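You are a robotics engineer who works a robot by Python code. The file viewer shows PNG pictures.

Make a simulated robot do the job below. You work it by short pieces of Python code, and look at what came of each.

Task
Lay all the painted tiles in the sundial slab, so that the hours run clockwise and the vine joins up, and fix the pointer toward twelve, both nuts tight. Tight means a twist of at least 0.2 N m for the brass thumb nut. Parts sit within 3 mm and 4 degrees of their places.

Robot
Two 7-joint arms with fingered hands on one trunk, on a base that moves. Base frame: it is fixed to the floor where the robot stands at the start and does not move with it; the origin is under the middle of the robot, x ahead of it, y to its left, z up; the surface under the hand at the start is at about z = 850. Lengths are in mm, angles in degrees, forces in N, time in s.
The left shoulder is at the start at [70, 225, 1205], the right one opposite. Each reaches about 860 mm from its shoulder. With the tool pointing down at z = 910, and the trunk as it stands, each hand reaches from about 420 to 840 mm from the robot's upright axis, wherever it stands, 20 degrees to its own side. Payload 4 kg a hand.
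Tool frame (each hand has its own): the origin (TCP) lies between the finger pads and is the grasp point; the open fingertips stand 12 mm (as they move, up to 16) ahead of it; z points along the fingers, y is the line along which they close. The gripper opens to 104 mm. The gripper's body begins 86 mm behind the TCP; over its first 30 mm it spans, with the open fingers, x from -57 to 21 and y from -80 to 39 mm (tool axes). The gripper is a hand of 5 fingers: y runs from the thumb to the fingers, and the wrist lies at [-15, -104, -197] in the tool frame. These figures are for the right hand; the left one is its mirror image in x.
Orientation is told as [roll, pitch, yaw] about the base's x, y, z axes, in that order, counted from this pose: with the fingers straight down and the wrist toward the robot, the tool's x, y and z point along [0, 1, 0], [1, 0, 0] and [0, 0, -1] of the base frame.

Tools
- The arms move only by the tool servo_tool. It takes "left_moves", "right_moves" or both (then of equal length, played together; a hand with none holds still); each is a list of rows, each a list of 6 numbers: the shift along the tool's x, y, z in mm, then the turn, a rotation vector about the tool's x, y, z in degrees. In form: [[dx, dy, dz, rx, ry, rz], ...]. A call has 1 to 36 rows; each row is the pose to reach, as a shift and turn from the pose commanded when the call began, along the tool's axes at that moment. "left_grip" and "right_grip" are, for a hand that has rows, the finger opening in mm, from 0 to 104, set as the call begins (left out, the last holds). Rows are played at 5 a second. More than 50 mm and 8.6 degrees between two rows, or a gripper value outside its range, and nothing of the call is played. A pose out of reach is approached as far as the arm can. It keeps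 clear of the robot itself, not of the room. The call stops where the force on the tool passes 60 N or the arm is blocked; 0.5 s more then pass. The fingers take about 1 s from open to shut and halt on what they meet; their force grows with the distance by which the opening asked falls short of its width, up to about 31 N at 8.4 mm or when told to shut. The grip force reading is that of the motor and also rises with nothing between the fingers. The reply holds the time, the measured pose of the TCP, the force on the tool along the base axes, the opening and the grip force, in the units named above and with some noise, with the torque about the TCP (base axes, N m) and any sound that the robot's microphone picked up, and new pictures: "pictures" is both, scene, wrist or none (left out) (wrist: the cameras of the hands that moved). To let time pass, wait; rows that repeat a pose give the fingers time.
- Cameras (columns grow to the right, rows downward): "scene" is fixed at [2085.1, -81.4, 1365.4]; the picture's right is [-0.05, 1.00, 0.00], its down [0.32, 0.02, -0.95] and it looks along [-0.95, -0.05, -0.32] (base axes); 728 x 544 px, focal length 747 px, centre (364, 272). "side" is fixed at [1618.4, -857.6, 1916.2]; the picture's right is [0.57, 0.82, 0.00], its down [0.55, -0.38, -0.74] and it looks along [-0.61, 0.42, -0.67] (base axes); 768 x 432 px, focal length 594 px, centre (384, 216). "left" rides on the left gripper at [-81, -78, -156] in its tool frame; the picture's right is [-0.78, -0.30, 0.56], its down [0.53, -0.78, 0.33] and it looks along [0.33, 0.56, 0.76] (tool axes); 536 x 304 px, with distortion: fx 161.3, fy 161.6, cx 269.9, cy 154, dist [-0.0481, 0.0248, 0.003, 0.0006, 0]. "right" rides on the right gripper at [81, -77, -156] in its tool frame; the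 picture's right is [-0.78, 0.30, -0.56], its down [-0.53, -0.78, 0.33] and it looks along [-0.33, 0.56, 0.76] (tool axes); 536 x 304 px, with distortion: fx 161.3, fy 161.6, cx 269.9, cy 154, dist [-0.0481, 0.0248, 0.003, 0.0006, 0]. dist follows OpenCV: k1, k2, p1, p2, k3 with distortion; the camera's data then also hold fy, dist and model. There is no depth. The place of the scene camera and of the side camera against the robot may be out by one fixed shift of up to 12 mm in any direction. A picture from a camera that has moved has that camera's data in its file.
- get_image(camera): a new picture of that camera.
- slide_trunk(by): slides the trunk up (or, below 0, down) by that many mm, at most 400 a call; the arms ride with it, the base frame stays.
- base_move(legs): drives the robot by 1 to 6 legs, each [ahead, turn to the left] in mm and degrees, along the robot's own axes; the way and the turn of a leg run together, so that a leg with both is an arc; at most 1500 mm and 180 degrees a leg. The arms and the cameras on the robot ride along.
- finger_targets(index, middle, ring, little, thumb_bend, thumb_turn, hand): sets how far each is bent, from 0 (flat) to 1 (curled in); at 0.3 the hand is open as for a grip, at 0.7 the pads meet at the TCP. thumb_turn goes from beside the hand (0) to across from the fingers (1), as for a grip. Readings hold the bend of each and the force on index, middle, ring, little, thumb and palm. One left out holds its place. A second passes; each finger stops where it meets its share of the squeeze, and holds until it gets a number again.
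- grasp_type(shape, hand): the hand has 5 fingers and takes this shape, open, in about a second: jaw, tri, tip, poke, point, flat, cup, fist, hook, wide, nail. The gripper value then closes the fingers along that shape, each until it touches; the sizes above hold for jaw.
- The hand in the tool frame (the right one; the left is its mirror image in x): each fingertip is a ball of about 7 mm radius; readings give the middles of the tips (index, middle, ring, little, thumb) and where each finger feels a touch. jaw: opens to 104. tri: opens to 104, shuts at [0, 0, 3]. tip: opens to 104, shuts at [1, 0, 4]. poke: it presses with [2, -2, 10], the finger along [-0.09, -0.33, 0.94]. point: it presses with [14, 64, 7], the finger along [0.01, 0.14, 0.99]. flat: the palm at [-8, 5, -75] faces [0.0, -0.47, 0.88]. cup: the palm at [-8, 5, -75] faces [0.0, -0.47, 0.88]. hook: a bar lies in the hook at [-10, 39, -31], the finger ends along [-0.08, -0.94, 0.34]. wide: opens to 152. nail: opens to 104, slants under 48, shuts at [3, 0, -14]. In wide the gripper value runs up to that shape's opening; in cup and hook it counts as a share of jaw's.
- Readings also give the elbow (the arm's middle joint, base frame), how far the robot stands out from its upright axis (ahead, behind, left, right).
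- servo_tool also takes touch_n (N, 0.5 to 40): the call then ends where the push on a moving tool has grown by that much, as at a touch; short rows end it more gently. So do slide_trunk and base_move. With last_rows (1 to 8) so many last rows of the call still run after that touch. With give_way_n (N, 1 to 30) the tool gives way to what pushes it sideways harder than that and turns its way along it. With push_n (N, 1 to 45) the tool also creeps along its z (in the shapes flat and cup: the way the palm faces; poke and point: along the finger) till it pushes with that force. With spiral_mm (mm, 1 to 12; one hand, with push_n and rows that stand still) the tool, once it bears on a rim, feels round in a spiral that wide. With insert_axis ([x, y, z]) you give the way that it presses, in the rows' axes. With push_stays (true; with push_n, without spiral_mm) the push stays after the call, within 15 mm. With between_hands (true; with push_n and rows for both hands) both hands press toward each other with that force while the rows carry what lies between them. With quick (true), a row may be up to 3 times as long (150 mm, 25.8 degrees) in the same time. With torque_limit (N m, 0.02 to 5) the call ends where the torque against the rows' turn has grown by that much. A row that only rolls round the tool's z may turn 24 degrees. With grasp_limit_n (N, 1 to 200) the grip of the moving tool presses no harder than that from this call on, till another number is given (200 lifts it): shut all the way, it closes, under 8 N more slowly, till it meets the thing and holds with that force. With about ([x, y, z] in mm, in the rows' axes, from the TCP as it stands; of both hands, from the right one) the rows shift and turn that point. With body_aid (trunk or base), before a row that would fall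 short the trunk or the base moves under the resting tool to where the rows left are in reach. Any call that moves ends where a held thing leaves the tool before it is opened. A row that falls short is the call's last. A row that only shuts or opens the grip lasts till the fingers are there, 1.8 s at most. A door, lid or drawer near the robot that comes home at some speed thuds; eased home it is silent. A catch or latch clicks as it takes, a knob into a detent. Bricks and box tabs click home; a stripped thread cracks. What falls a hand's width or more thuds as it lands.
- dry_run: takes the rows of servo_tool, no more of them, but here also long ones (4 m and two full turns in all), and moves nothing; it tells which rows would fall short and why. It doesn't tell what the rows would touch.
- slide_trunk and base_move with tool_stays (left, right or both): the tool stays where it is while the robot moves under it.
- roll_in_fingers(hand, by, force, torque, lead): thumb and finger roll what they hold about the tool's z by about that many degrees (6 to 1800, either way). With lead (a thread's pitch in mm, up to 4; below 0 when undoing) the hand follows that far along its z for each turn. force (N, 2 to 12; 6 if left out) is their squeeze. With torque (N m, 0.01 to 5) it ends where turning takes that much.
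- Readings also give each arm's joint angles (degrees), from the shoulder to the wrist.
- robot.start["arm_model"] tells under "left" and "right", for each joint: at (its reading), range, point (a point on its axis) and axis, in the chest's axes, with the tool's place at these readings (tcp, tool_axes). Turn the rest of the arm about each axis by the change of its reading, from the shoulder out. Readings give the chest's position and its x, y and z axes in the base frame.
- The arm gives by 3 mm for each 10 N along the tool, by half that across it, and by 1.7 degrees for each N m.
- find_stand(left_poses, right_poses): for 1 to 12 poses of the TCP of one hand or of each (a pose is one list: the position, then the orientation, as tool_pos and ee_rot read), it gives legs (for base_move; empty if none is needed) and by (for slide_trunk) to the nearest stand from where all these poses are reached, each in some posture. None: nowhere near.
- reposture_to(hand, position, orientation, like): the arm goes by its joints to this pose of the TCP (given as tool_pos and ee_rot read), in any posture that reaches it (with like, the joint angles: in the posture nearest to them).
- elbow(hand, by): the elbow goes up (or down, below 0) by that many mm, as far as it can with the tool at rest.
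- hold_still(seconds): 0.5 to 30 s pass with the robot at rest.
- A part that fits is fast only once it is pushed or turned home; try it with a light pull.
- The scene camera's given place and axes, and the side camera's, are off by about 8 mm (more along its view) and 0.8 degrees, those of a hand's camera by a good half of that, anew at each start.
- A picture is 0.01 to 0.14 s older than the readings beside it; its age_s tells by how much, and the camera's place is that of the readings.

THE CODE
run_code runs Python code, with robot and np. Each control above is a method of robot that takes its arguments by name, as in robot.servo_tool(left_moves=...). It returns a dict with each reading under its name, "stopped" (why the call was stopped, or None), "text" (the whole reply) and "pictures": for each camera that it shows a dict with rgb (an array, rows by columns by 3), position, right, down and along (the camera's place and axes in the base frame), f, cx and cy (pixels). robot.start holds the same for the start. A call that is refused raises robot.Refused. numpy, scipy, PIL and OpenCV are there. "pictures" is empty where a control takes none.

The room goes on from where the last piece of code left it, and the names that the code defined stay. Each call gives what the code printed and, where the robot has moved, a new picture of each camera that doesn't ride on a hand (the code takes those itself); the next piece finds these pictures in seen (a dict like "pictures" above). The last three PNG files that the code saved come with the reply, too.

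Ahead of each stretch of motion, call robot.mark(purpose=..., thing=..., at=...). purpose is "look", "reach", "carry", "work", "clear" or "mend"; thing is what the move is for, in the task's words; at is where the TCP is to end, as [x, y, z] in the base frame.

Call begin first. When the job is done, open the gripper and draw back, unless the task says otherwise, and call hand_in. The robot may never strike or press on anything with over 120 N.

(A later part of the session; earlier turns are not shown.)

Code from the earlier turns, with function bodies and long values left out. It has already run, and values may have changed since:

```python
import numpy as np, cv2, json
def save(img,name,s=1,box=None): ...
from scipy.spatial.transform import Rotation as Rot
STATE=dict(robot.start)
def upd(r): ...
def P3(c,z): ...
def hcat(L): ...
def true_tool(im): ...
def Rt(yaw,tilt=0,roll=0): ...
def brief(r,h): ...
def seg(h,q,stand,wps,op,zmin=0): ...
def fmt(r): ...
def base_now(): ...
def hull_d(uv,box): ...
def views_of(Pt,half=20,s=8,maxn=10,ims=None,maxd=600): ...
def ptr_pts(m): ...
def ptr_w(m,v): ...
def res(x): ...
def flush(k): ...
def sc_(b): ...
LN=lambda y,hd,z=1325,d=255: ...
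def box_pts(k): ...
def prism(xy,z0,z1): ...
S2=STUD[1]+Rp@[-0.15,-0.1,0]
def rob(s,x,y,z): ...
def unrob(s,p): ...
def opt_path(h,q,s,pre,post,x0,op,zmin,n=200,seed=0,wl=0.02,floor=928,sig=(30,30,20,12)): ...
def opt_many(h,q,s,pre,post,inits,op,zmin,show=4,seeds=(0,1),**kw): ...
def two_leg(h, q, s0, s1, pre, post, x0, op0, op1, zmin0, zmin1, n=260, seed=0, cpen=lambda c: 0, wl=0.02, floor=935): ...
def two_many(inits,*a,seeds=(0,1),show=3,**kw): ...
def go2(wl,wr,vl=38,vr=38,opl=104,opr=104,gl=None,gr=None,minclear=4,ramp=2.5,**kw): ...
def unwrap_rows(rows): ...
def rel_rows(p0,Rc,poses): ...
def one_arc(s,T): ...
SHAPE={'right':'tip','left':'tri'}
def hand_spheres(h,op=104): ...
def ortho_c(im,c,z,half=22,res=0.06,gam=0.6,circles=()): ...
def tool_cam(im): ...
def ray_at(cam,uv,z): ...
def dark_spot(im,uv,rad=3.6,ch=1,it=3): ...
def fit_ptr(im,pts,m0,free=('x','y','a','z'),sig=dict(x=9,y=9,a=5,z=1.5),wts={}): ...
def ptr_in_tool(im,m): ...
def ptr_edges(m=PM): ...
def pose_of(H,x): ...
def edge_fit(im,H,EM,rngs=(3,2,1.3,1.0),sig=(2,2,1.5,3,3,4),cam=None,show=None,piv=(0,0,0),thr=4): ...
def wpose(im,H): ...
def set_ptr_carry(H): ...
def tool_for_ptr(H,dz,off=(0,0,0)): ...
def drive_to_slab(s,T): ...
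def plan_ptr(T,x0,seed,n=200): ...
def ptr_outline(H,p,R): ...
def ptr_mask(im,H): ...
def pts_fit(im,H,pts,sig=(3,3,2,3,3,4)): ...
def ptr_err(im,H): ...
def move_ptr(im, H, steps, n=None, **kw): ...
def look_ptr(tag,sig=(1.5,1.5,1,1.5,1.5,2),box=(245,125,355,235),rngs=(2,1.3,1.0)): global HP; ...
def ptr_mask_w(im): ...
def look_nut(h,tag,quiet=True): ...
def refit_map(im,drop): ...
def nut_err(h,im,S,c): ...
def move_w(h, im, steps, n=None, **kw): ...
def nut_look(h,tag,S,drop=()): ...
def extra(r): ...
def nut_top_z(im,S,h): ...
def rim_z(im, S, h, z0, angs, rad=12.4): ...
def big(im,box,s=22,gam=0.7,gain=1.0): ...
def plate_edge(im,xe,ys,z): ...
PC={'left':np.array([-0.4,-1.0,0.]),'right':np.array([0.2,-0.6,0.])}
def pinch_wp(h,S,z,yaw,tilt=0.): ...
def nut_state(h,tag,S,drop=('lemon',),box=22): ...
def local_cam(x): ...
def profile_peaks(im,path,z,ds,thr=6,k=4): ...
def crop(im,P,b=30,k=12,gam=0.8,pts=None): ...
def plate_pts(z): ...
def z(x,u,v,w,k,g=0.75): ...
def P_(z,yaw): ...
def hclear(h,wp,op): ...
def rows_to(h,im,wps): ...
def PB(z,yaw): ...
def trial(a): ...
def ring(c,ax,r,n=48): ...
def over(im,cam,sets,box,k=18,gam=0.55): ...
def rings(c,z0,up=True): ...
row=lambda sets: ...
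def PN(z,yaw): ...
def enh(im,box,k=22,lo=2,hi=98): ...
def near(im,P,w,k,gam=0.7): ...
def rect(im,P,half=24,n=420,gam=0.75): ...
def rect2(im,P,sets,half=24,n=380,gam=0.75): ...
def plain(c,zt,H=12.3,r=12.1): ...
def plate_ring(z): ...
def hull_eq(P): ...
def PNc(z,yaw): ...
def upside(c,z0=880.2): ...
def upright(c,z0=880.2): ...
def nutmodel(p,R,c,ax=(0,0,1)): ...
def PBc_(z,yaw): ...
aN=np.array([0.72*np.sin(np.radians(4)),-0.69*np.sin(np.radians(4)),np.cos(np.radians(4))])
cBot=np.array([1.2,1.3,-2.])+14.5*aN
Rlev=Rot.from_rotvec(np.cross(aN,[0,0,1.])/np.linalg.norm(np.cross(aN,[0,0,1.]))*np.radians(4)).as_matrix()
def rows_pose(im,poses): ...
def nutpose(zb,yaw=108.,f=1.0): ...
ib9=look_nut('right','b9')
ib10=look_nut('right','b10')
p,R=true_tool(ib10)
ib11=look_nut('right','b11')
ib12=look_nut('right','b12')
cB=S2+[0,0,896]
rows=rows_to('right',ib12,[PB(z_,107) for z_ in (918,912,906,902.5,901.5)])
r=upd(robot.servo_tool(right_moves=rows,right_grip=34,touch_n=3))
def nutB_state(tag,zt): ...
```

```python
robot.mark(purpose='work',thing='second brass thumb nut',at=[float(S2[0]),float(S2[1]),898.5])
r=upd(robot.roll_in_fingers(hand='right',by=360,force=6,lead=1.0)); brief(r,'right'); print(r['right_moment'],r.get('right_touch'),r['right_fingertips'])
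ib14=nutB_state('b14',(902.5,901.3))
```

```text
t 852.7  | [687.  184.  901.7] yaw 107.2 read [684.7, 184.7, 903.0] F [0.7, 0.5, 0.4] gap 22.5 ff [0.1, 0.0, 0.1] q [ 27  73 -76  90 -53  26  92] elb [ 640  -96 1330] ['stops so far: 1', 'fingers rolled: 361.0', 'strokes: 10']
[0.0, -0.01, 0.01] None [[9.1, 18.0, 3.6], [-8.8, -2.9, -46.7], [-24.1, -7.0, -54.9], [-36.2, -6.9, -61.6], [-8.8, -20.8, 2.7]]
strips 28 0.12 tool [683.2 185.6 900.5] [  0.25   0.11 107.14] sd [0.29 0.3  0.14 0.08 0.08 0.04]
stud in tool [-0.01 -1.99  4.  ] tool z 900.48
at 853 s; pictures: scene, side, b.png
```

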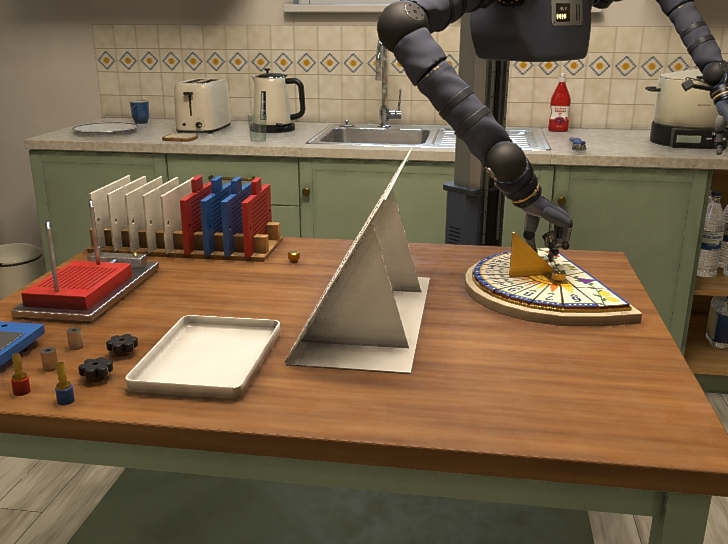

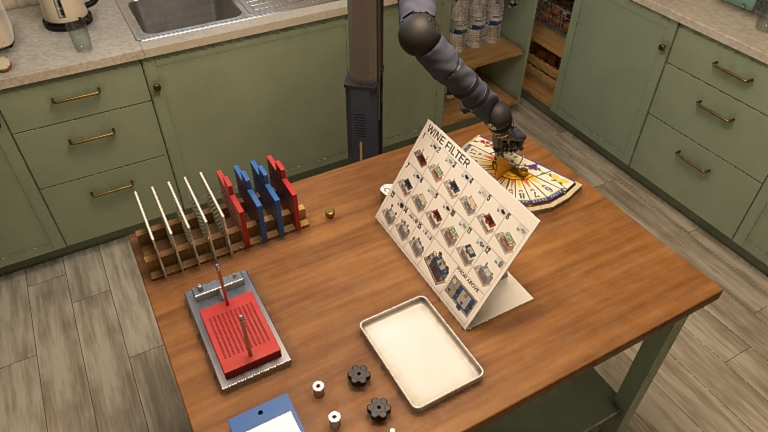

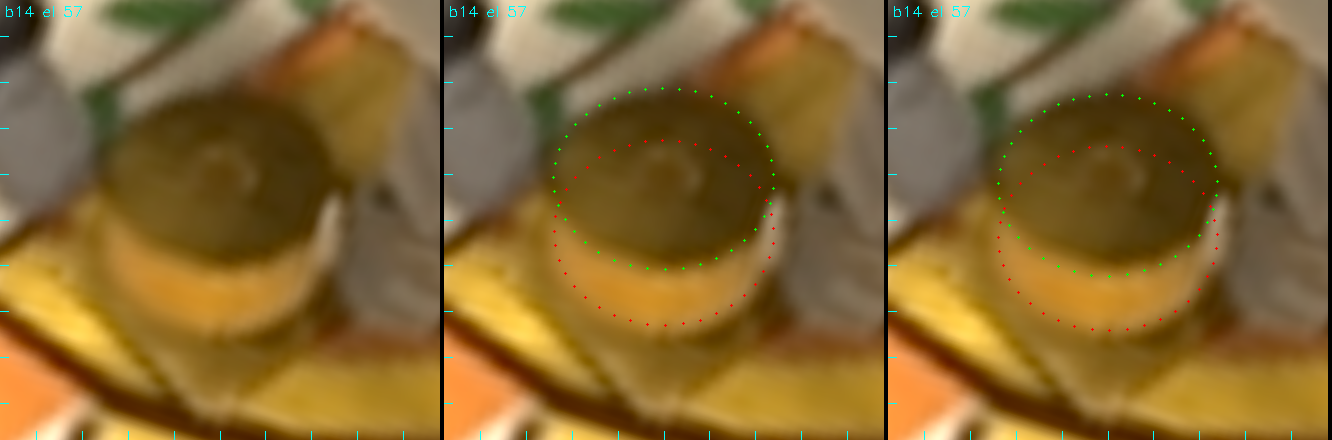

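```python
r=upd(robot.roll_in_fingers(hand='right',by=820,force=6,lead=0.9)); brief(r,'right'); print(r['right_moment'],r.get('right_touch'),r['right_fingertips'])
ib15=nutB_state('b15',(899.8,898.8))
```

```text
t 898.8  | [685.5 185.3 899.2] yaw 107.4 read [684.5, 185.5, 899.9] F [0.1, -0.6, 0.4] gap 20.5 ff [0.0, 0.0, 0.0] q [ 26  73 -76  90 -53  26  92] elb [ 638  -96 1327] ['stops so far: 1', 'fingers rolled: 821.0', 'strokes: 22']
[0.01, 0.0, 0.0] None [[7.8, 18.0, 3.8], [-8.1, -3.1, -51.1], [-25.0, -6.2, -58.1], [-37.7, -7.2, -65.3], [-9.0, -19.8, 4.2]]
strips 30 0.11 tool [683.6 185.6 898.6] [  0.24   0.12 107.14] sd [0.28 0.29 0.14 0.08 0.07 0.04]
stud in tool [ 0.39 -1.86  4.01] tool z 898.56
at 899 s; pictures: scene, side, b.png
```

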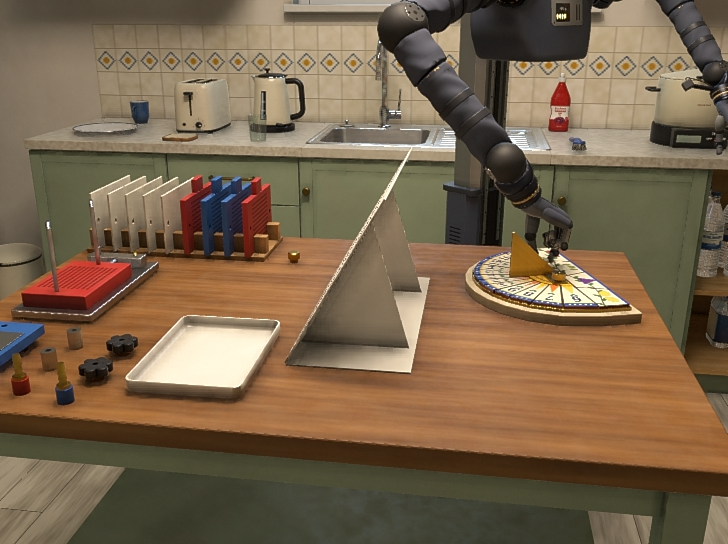

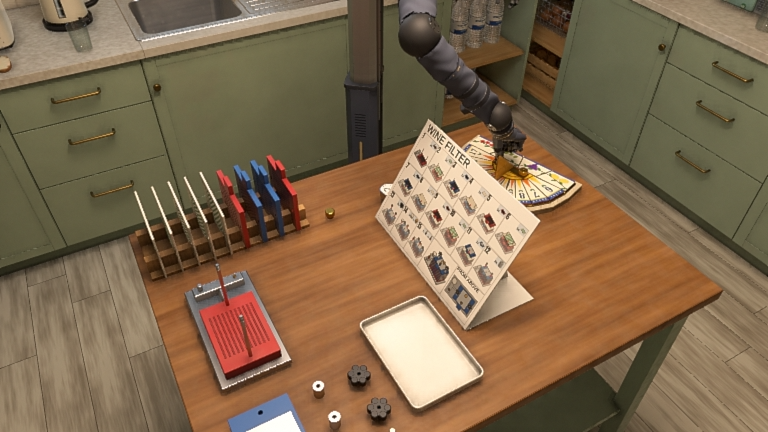

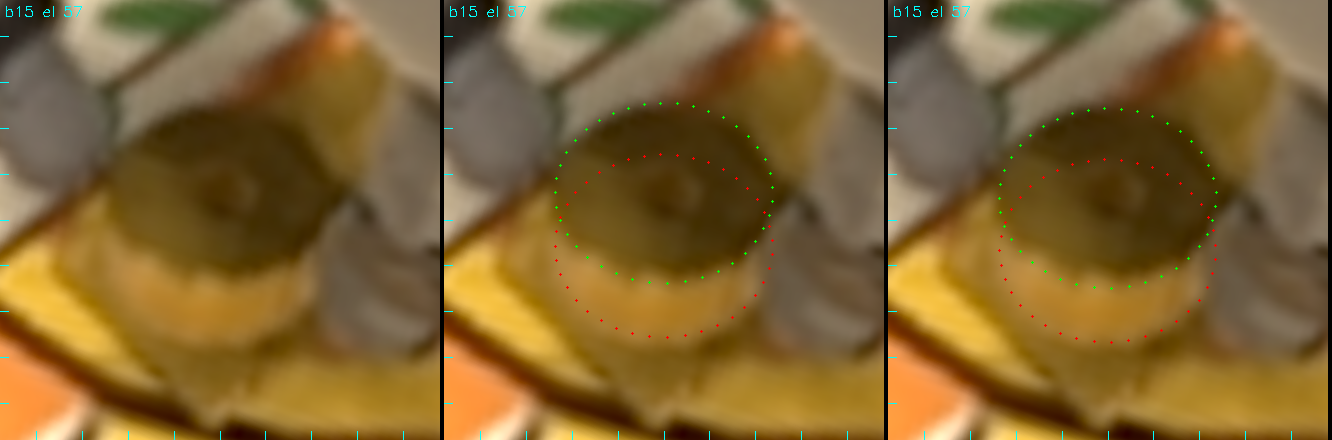

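```python
r=upd(robot.roll_in_fingers(hand='right',by=240,force=7,torque=0.05,lead=0.4)); brief(r,'right'); print(r['stopped'],r['right_moment'],r.get('right_touch'),r['right_fingertips'])
ib16=nutB_state('b16',(899.8,898.8))
```

```text
t 910.1 the twist at the wrist rose to the torque asked for | [685.1 183.6 898.5] yaw 107.0 read [683.7, 186.0, 900.1] F [0.1, 0.2, -0.2] gap 28.3 ff [0.0, 0.1, 0.0] q [ 26  73 -75  90 -52  26  91] elb [ 639  -99 1328] ['stops so far: 1', 'fingers rolled: 167.0', 'strokes: 4']
the twist at the wrist rose to the torque asked for [0.0, 0.01, -0.01] None [[-0.3, 19.7, 4.0], [-9.8, -3.7, -51.0], [-24.6, -6.1, -57.9], [-36.1, -7.6, -65.0], [0.3, -22.6, 3.3]]
strips 26 0.10 tool [682.9 186.  897.7] [  0.2   -0.45 106.77] sd [0.29 0.3  0.14 0.08 0.08 0.04]
stud in tool [-0.2  -2.45  3.98] tool z 897.72
at 910 s; pictures: scene, side, b.png
```

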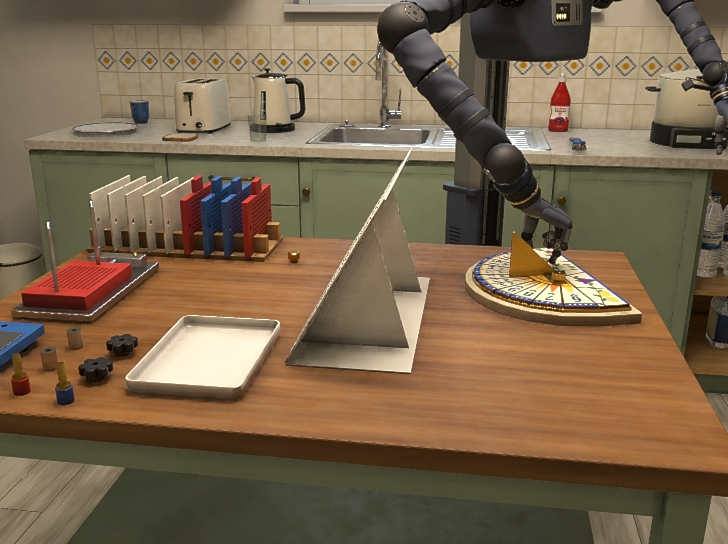

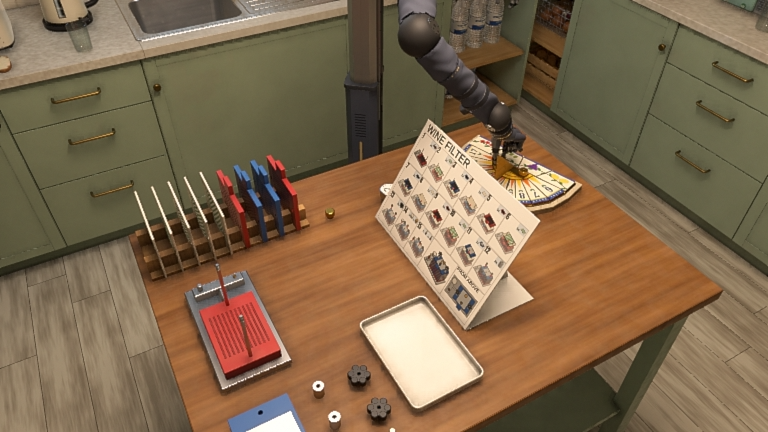

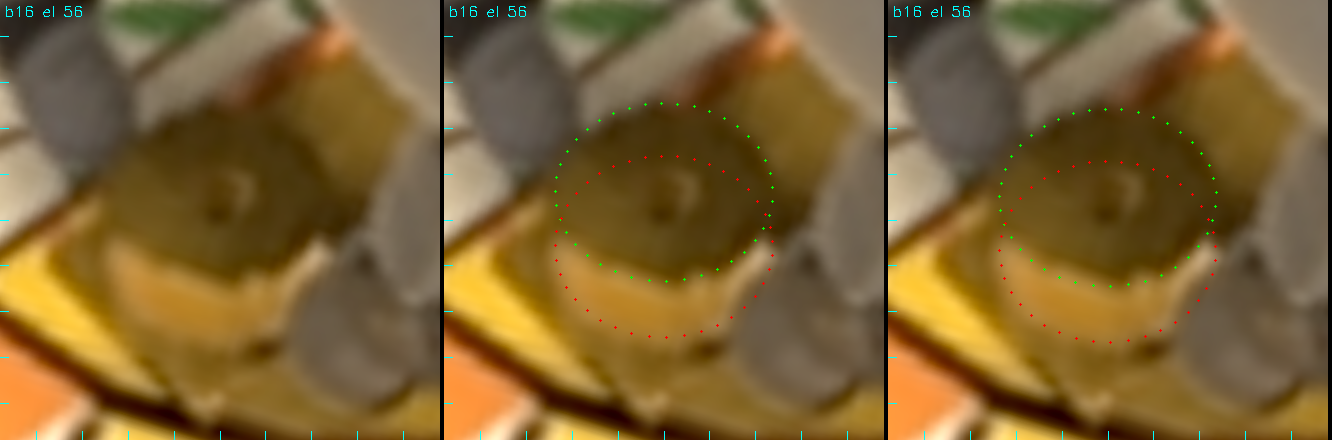

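```python
PC['right']=np.array([0.2,0.3,0.]); SHAPE['right']='tri'
s1=base_now(); qR=np.array(STATE['right_joint angles']); ok=True
for name,wps,op in (('open',[PB(898,107),PB(917.5,110)],104),('down',[PB(917.5,110),PB(908,118),PB(897.8,124)],50),('turn',[PB(897.8,124),PB(897.8,100),PB(897.8,82)],20)):
    qR,rr=seg('right',qR,s1,wps,op); print(name,fmt(rr),[{k:v for k,v in hclear('right',w,op).items() if k!='stud2'} for w in wps])
SHAPE['right']='tip'
robot.mark(purpose='reach',thing='second brass thumb nut, three-finger grip',at=[float(S2[0]),float(S2[1]),897.8])
r=upd(robot.servo_tool(right_moves=rows_to('right',ib16,[PB(904,107),PB(913,108.5),PB(917.5,110)]),right_grip=42)); brief(r,'right')
r=upd(robot.grasp_type(shape='tri',hand='right')); SHAPE['right']='tri'; brief(r,'right')
ib17=nutB_state('b17',(898.8,))
```

```text
open m60(J4) arm 62 card hand 21 ptr body 303 err 1 dq 3 n 1 q [27, 75, -75, 92, -53, 28, 90] [{'stud1': 33.6, 'ptr': 24.4, 'nutA': 28.0, 'pplate': 34.2}, {'ptr': 21.5, 'pplate': 35.3}]
down m62(J4) arm 47 card hand 5 pplate body 313 err 1 dq 5 n 2 q [28, 70, -74, 84, -54, 39, 78] [{'ptr': 23.5, 'pplate': 21.5}, {'ptr': 17.8, 'nutA': 38.0, 'pplate': 12.0}, {'stud1': 35.2, 'ptr': 13.6, 'nutA': 30.8, 'pplate': 4.6}]
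turn m53(J7) arm 42 card hand 2 pplate body 270 err 1 dq 13 n 5 q [40, 76, -99, 98, -57, -1, 119] [{'stud1': 35.2, 'ptr': 13.6, 'nutA': 30.8, 'pplate': 1.8}, {'stud1': 30.8, 'ptr': 18.2, 'nutA': 27.8, 'pplate': 1.8}, {'stud1': 30.4, 'ptr': 14.8, 'nutA': 27.8, 'pplate': 1.8}]
t 911.2  | [688.1 182.  919. ] yaw 110.4 read [687.3, 182.9, 921.4] F [-0.3, -0.3, -0.1] gap 42.9 ff [0.0, 0.1, 0.1] q [ 28  75 -75  92 -54  29  92] elb [ 640 -100 1339] ['stops so far: 1']
t 912.1  | [688.2 182.2 918.9] yaw 110.4 read [687.3, 183.1, 921.3] F [-0.5, -0.2, 1.2] gap 100.7 ff [0.0, 0.0, 0.1] q [ 28  75 -75  92 -54  29  92] elb [ 640  -99 1342] ['stops so far: 1']
strips 31 0.12 tool [685.4 183.2 917.9] [2.2000e-01 1.1000e-01 1.1009e+02] sd [0.32 0.31 0.15 0.08 0.08 0.04]
stud in tool [1.39 1.02 4.  ] tool z 917.92
at 912 s; pictures: scene, side, b.png
```

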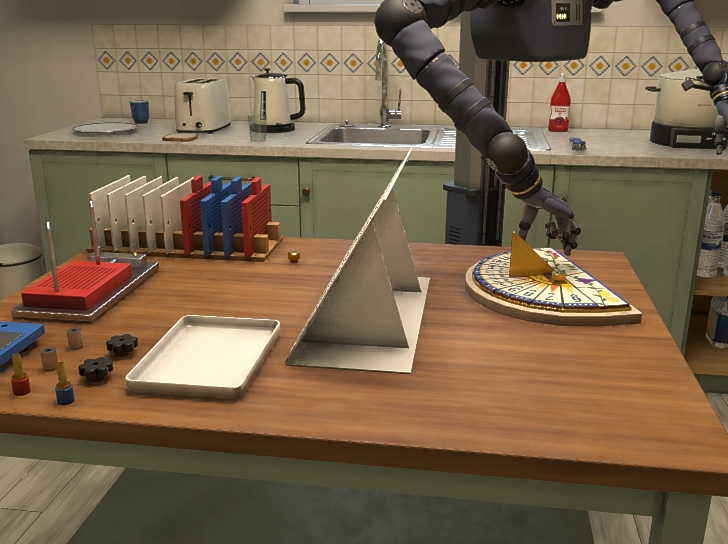

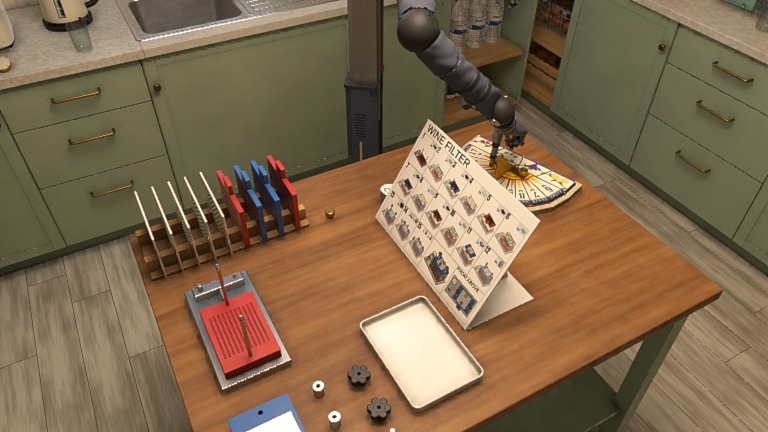

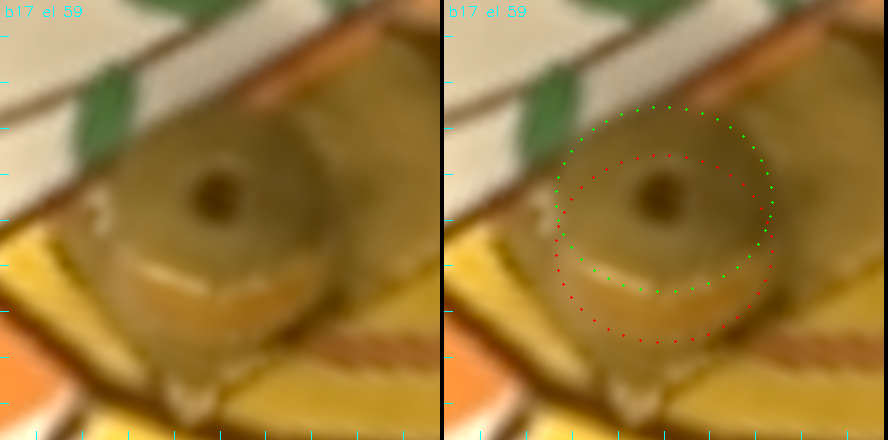

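```python
rows=rows_to('right',ib17,[PB(915,113),PB(910,118),PB(904,122),PB(900,123),PB(898.0,123)])
r=upd(robot.servo_tool(right_moves=rows,right_grip=38,touch_n=4)); brief(r,'right'); print(r.get('right_touch'),r['right_fingertips'])
ib18=nutB_state('b18',(898.8,))
```

```text
t 913.6  | [685.4 181.4 898.9] yaw 123.1 read [684.9, 181.6, 900.3] F [-0.7, -0.2, -0.6] gap 39.1 ff [0.1, 0.1, 0.0] q [ 28  70 -74  85 -55  39  80] elb [ 644  -87 1314] ['stops so far: 1']
None [[9.0, 25.1, 3.0], [-8.9, 25.0, 3.0], [-24.9, -6.6, -55.8], [-36.3, -8.1, -61.7], [0.4, -26.3, 3.5]]
strips 26 0.10 tool [683.7 182.8 897.6] [-1.8000e-01  1.2000e-01  1.2293e+02] sd [0.3  0.27 0.13 0.07 0.08 0.04]
stud in tool [-0.57  0.76  4.  ] tool z 897.57
at 914 s; pictures: scene, side, b.png
```

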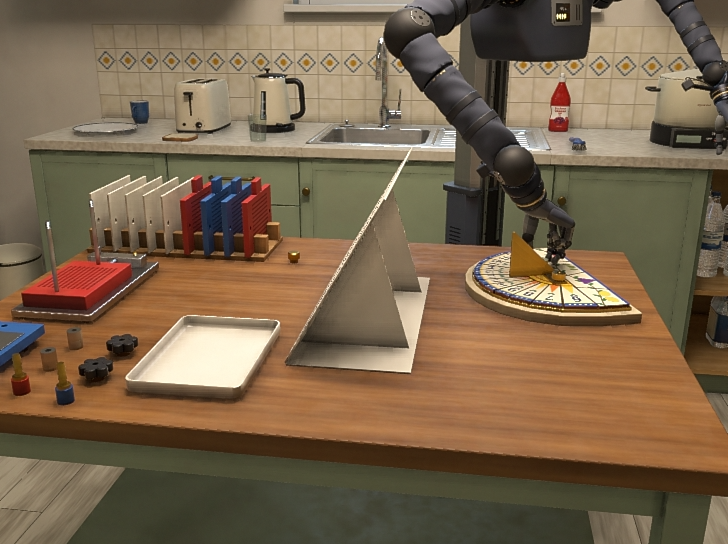

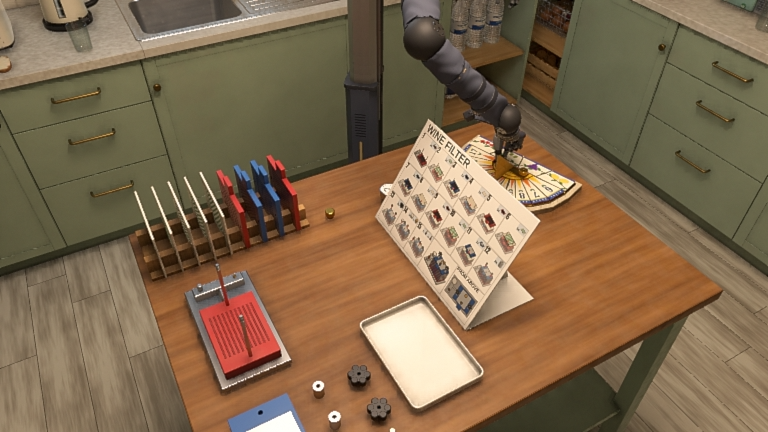

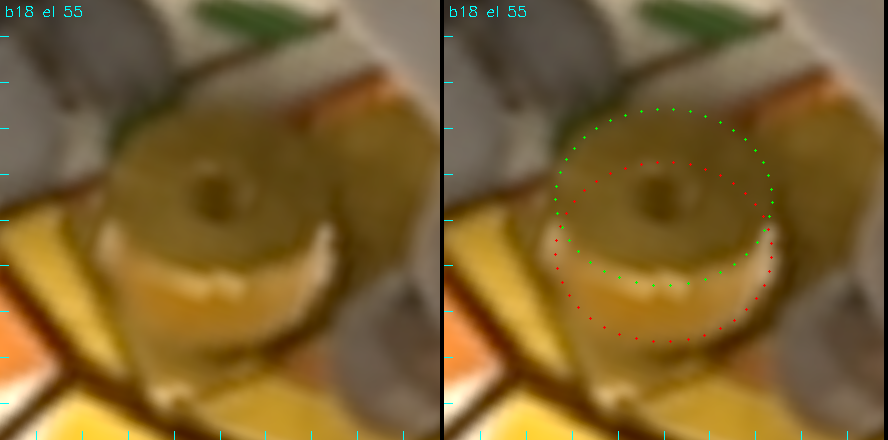

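```python
robot.mark(purpose='work',thing='second brass thumb nut, tighten',at=[683.7,183.0,897.6])
r=upd(robot.servo_tool(right_moves=[[-0.4,0.3,0,0,0,0]]*7,right_grip=0,grasp_limit_n=32)); brief(r,'right'); print(r['right_moment'],r.get('right_touch'),r['right_fingertips'])
if min(r['right_finger forces'][i] for i in (0,1,4))>3:
    rows=[[0,0,0,0,0,2.0*(i+1)] for i in range(20)]
    r=upd(robot.servo_tool(right_moves=rows,torque_limit=0.30,about=[0,0.5,0])); brief(r,'right'); print(r['stopped'],r['right_moment'],r.get('right_touch'),r['right_fingertips'],extra(r))
```

```text
t 916.3  | [685.4 181.1 898.9] yaw 123.1 read [684.8, 181.2, 900.2] F [0.2, -2.6, -1.2] gap 15.2 ff [11.8, 11.0, 22.5] q [ 28  70 -74  85 -55  39  80] elb [ 644  -87 1314] ['stops so far: 1']
[0.0, 0.0, 0.01] [[5.9, 10.8, 3.9], [-6.1, 11.3, 3.0], None, None, [-0.4, -9.8, 1.2]] [[8.8, 13.0, 3.7], [-8.3, 13.7, 3.2], [-25.6, -5.5, -64.8], [-37.1, -6.3, -70.5], [0.0, -15.2, 1.7]]
t 922.7  | [686.6 182.  899.6] yaw 83.6 read [686.3, 183.2, 899.6] F [1.8, -4.2, 0.5] gap 12.2 ff [19.2, 10.1, 34.1] q [  45   76 -104   98  -64    0  125] elb [ 652  -91 1359] ['stops so far: 1']
None [-0.01, 0.02, 0.26] [[6.5, 9.9, 4.1], [-6.2, 8.6, 3.8], None, None, [0.3, -11.0, 2.2]] [[8.4, 13.6, 2.5], [-8.4, 12.4, 3.7], [-24.8, -4.5, -65.1], [-37.1, -5.6, -71.0], [-2.3, -14.7, 0.9]] ['t: 922.7', "right joints allow a turn about the tool's z of: [0.0, 0.0]", 'stops so far: 1']
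at 923 s; pictures: scene, side
```

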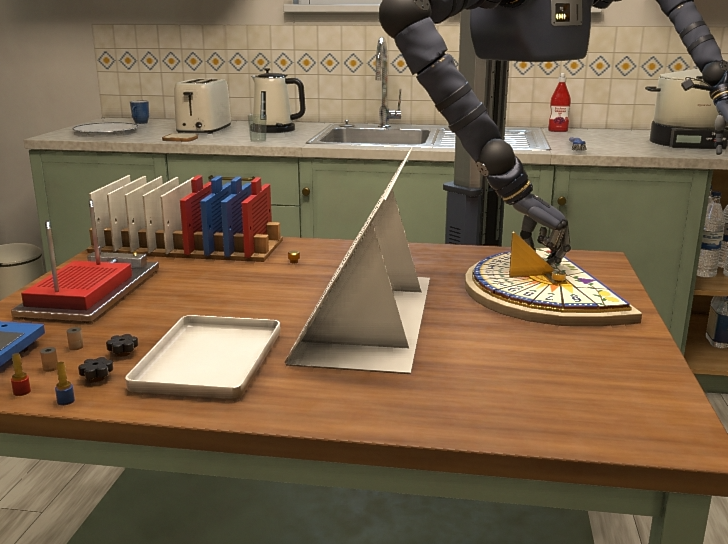

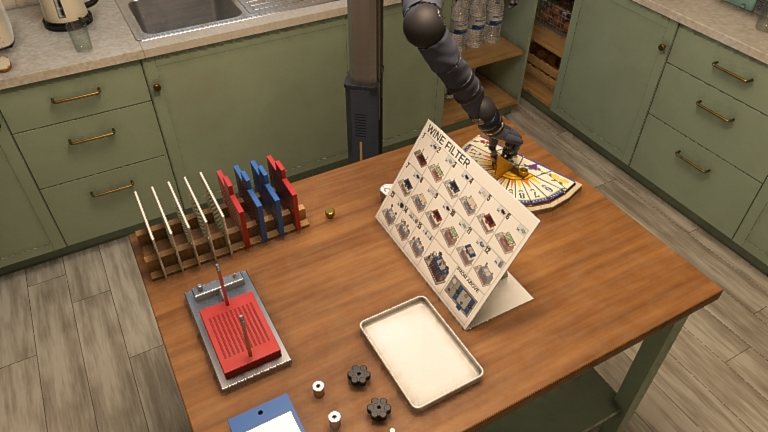

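```python
r=upd(robot.servo_tool(right_moves=[[0,0,0,0,0,0]],right_grip=36)); brief(r,'right'); print(r['right_moment'],r.get('right_touch'))
ib19=nutB_state('b19',(898.8,))
rows=rows_to('right',ib19,[PB(897.8,y) for y in (90,98,106,114,120)])
d=robot.dry_run(right_moves=rows); print(d['text'][:300])
if 'every row is in reach' in d['text']:
    r=upd(robot.servo_tool(right_moves=rows)); brief(r,'right'); print(r['right_moment'],r.get('right_touch'))
    ib20=nutB_state('b20',(898.8,))
```

```text
t 924.6  | [685.8 182.2 899.4] yaw 83.6 read [685.4, 183.2, 900.8] F [-0.3, -0.1, -0.1] gap 38.0 ff [0.0, 0.0, 0.0] q [  45   76 -104   98  -64    0  125] elb [ 652  -90 1355] ['stops so far: 1']
[0.03, -0.01, 0.04] None
strips 31 0.18 tool [683.8 183.8 898.3] [-0.42  0.09 83.44] sd [0.32 0.31 0.16 0.08 0.09 0.05]
stud in tool [ 0.05 -0.08  4.  ] tool z 898.29
every row is in reach
right fingertips at the last pose, as now bent (base frame): [[665.0, 200.0, 896.0], [679.0, 209.0, 895.0], [710.0, 188.0, 956.0], [721.0, 194.0, 962.0], [698.0, 159.0, 897.0]]
t 926.2  | [685.2 181.1 899. ] yaw 119.8 read [684.8, 183.0, 899.1] F [-0.8, 0.5, 0.7] gap 37.3 ff [0.0, 0.1, 0.1] q [ 24  70 -69  85 -56  38  83] elb [ 638  -89 1314] ['stops so far: 1']
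[-0.02, 0.02, 0.01] None
strips 25 0.10 tool [683.2 183.  897.2] [  0.16  -0.23 119.7 ] sd [0.3  0.27 0.13 0.07 0.08 0.04]
stud in tool [-0.84  0.29  4.  ] tool z 897.19
at 926 s; pictures: scene, side, b.png
```

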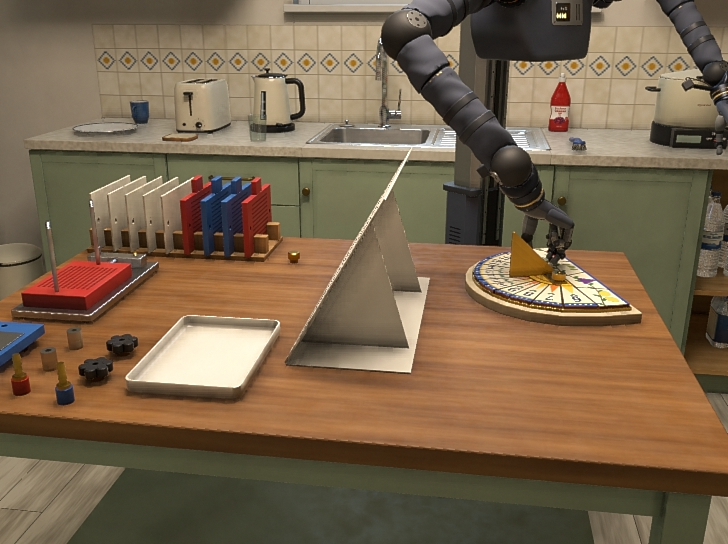

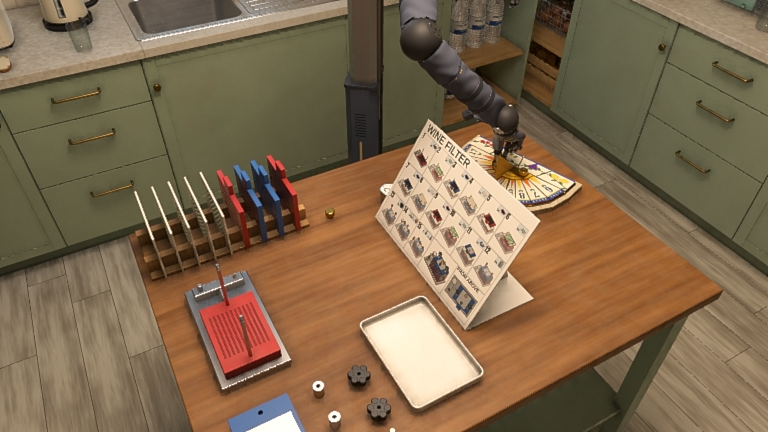

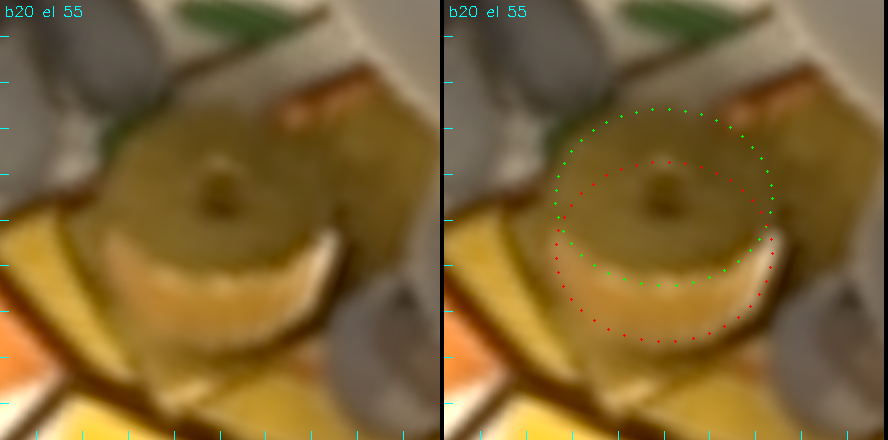

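```python
r=upd(robot.servo_tool(right_moves=[[-0.8,0.3,0,0,0,0]]*7,right_grip=0,grasp_limit_n=32)); brief(r,'right'); print(r['right_moment'],r.get('right_touch'),r['right_fingertips'])
if min(r['right_finger forces'][i] for i in (0,1,4))>3:
    rows=[[0,0,0,0,0,2.0*(i+1)] for i in range(16)]
    r=upd(robot.servo_tool(right_moves=rows,torque_limit=0.32,about=[0,0.3,0])); brief(r,'right'); print(r['stopped'],r['right_moment'],r.get('right_touch'),r['right_fingertips'],extra(r))
```

```text
t 928.6  | [689.7 182.5 897.3] yaw 119.3 read [689.4, 185.4, 898.2] F [4.8, 3.0, -0.5] gap 11.1 ff [16.0, 25.9, 30.4] q [ 24  70 -69  85 -56  38  83] elb [ 634  -88 1312] ['stops so far: 1']
[0.06, 0.0, -0.17] [[10.2, 9.2, 3.9], [-3.5, 10.1, 2.5], None, None, [1.7, -12.3, 1.9]] [[12.4, 12.2, 3.5], [-5.9, 12.5, 3.7], [-24.9, -5.4, -64.2], [-36.9, -6.3, -69.4], [3.2, -16.2, 2.1]]
t 932.1  | [691.9 182.  895.8] yaw 88.0 read [692.0, 182.5, 897.7] F [9.1, -2.4, -0.1] gap 11.1 ff [21.8, 17.8, 28.6] q [ 25  76 -79  95 -61   8 114] elb [ 639 -106 1336] ['stops so far: 1']
None [0.03, -0.02, 0.09] [[6.0, 12.0, 4.4], [-3.8, 5.2, 5.9], None, None, [1.4, -10.3, 1.4]] [[7.2, 16.0, 3.8], [-8.0, 6.6, 2.1], [-24.6, -4.6, -66.0], [-37.0, -5.4, -70.7], [-0.6, -13.6, 2.4]] ['t: 932.1', "right joints allow a turn about the tool's z of: [0.0, -260.0]", 'stops so far: 1']
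at 932 s; pictures: scene, side
```

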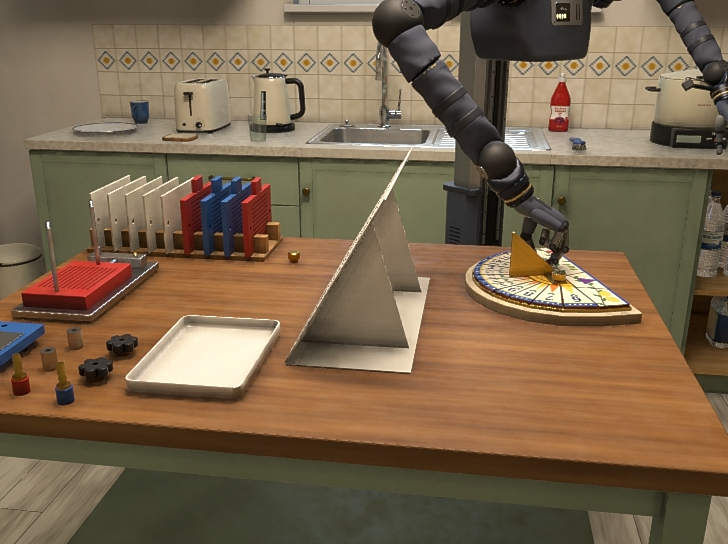

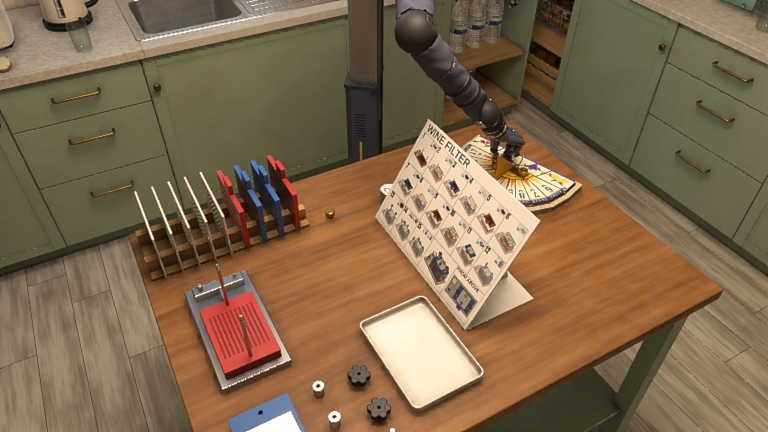

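```python
robot.mark(purpose='mend',thing='second brass thumb nut, grip anew',at=[683.7,183.5,897.8])
r=upd(robot.servo_tool(right_moves=[[0,0,0,0,0,0]],right_grip=42)); brief(r,'right'); print(r['right_moment'],r.get('right_touch'),r['right_fingertips'])
ib21=nutB_state('b21',(898.8,))
```

```text
t 934.4  | [692.  182.1 895.7] yaw 88.2 read [692.1, 182.6, 897.7] F [1.1, 0.0, -0.7] gap 42.0 ff [0.0, 0.1, 0.0] q [ 24  75 -78  95 -60   9 113] elb [ 635 -107 1337] ['stops so far: 1']
[-0.01, -0.01, -0.04] None [[8.3, 28.5, 4.3], [-8.8, 28.5, 3.2], [-25.1, -7.0, -56.1], [-35.8, -8.1, -63.1], [0.6, -29.3, 3.3]]
strips 33 0.15 tool [689.9 183.  896.2] [-1.900e-01 -7.000e-02  8.796e+01] sd [0.27 0.29 0.14 0.08 0.07 0.04]
stud in tool [6.19 0.48 3.98] tool z 896.21
at 934 s; pictures: scene, side, b.png
```

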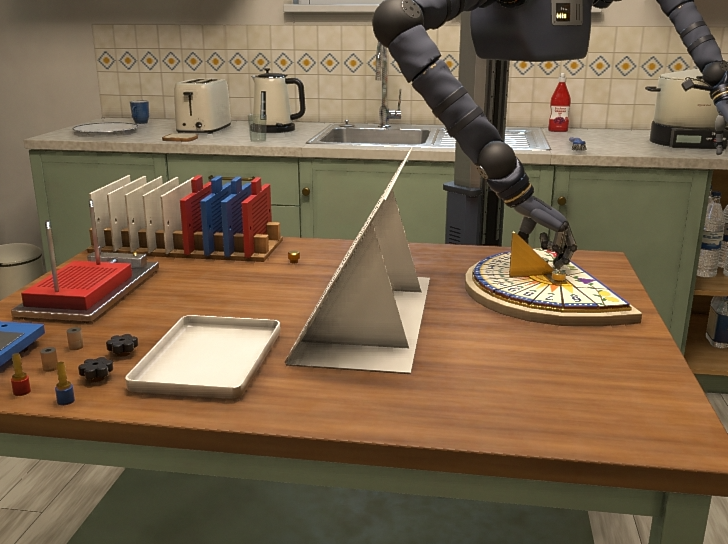

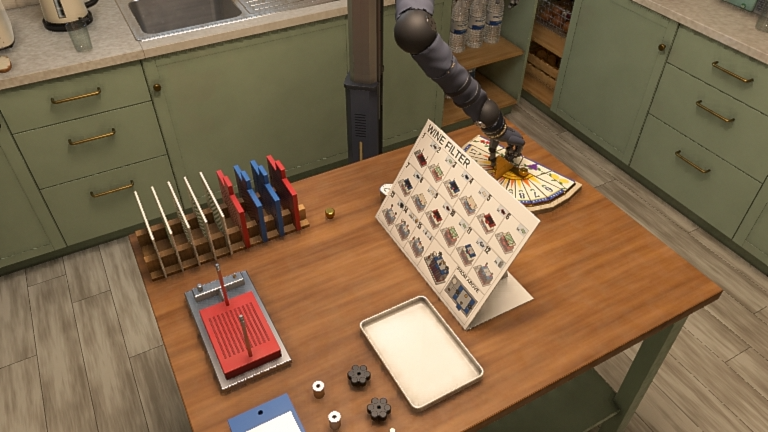

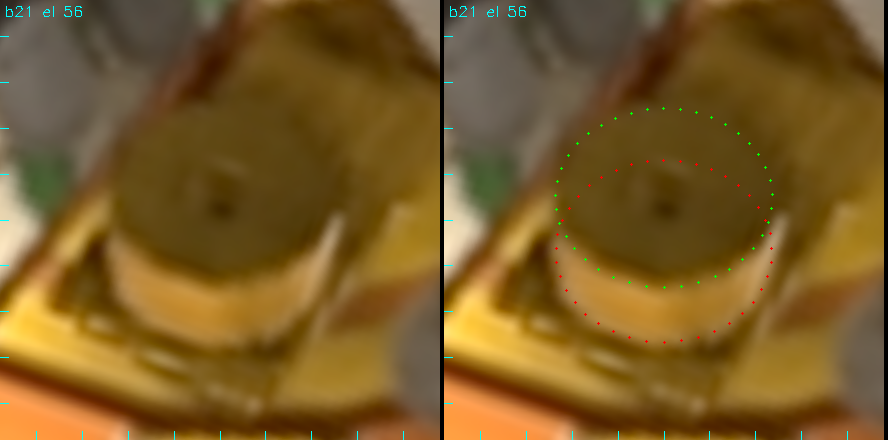

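```python
p,R=true_tool(ib21); wps=[]
for y,f in ((92,0.5),(99,0.1),(107,0),(115,0),(122,0)):
    w=PB(898.0,y); wps.append((w[0]+f*(p-PB(898.0,88)[0]),y,0.))
rows=rows_to('right',ib21,wps)
r=upd(robot.servo_tool(right_moves=rows,right_grip=36)); brief(r,'right'); print(r['right_moment'],r.get('right_touch'),r['right_fingertips'])
ib22=nutB_state('b22',(898.8,))
```

```text
t 935.9  | [680.8 182.5 899.5] yaw 121.7 read [678.9, 184.0, 900.7] F [-0.2, 0.3, -1.0] gap 36.3 ff [0.0, 0.0, 0.1] q [ 24  70 -69  86 -57  39  83] elb [ 640  -90 1317] ['stops so far: 1']
[-0.03, 0.03, -0.03] None [[9.0, 24.1, 4.1], [-9.5, 25.2, 4.5], [-24.7, -6.6, -54.8], [-36.5, -7.9, -61.9], [0.2, -26.2, 2.7]]
strips 26 0.10 tool [678.  184.2 899.1] [ 2.6000e-01 -1.1000e-01  1.2156e+02] sd [0.3  0.28 0.14 0.07 0.08 0.04]
stud in tool [-4.66 -3.4   3.97] tool z 899.12
at 936 s; pictures: scene, side, b.png
```

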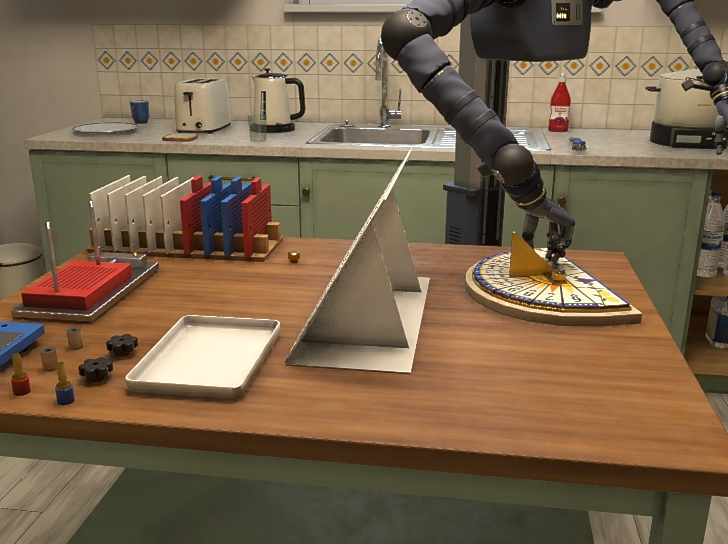

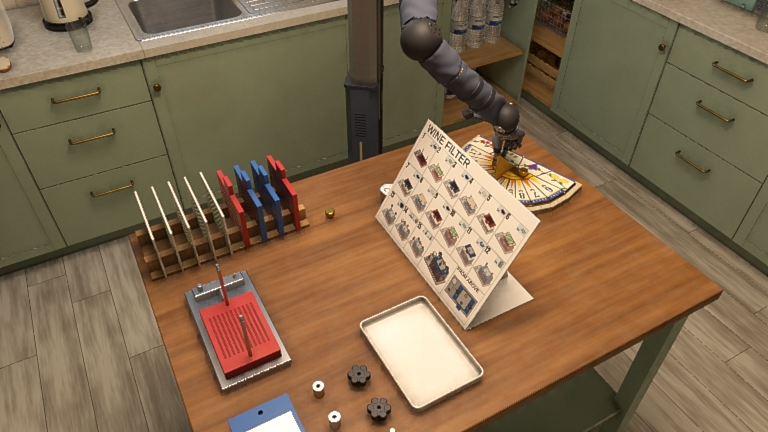

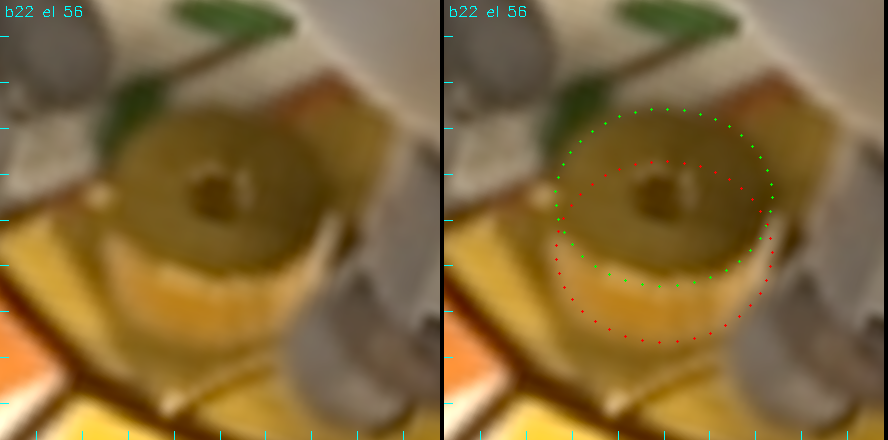

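```python
rows=rows_to('right',ib22,[PB(897.9,122)]); rows=[[v*0.6 for v in rows[0]],rows[0]]; print(np.round(rows,2))
r=upd(robot.servo_tool(right_moves=rows)); brief(r,'right'); print(r['right_moment'],r.get('right_touch'),r['right_fingertips'])
ib23=nutB_state('b23',(898.8,))
```

```text
[[-2.91 -2.22  0.72  0.07 -0.16 -0.26]
 [-4.85 -3.69  1.19  0.11 -0.26 -0.44]]
t 936.5  | [687.2 182.2 899.4] yaw 122.3 read [685.4, 184.3, 901.0] F [-0.7, -0.5, 0.4] gap 36.3 ff [0.0, 0.1, 0.1] q [ 25  70 -69  84 -57  40  82] elb [ 640  -88 1311] ['stops so far: 1']
[-0.02, 0.0, -0.02] None [[9.0, 24.1, 4.1], [-9.5, 25.2, 4.5], [-24.7, -6.6, -54.8], [-36.5, -7.9, -61.9], [0.2, -26.2, 2.7]]
strips 26 0.10 tool [683.9 183.6 898.3] [  0.32  -0.15 122.13] sd [0.3  0.27 0.13 0.07 0.08 0.04]
stud in tool [0.02 0.15 4.  ] tool z 898.34
at 937 s; pictures: scene, side, b.png
```

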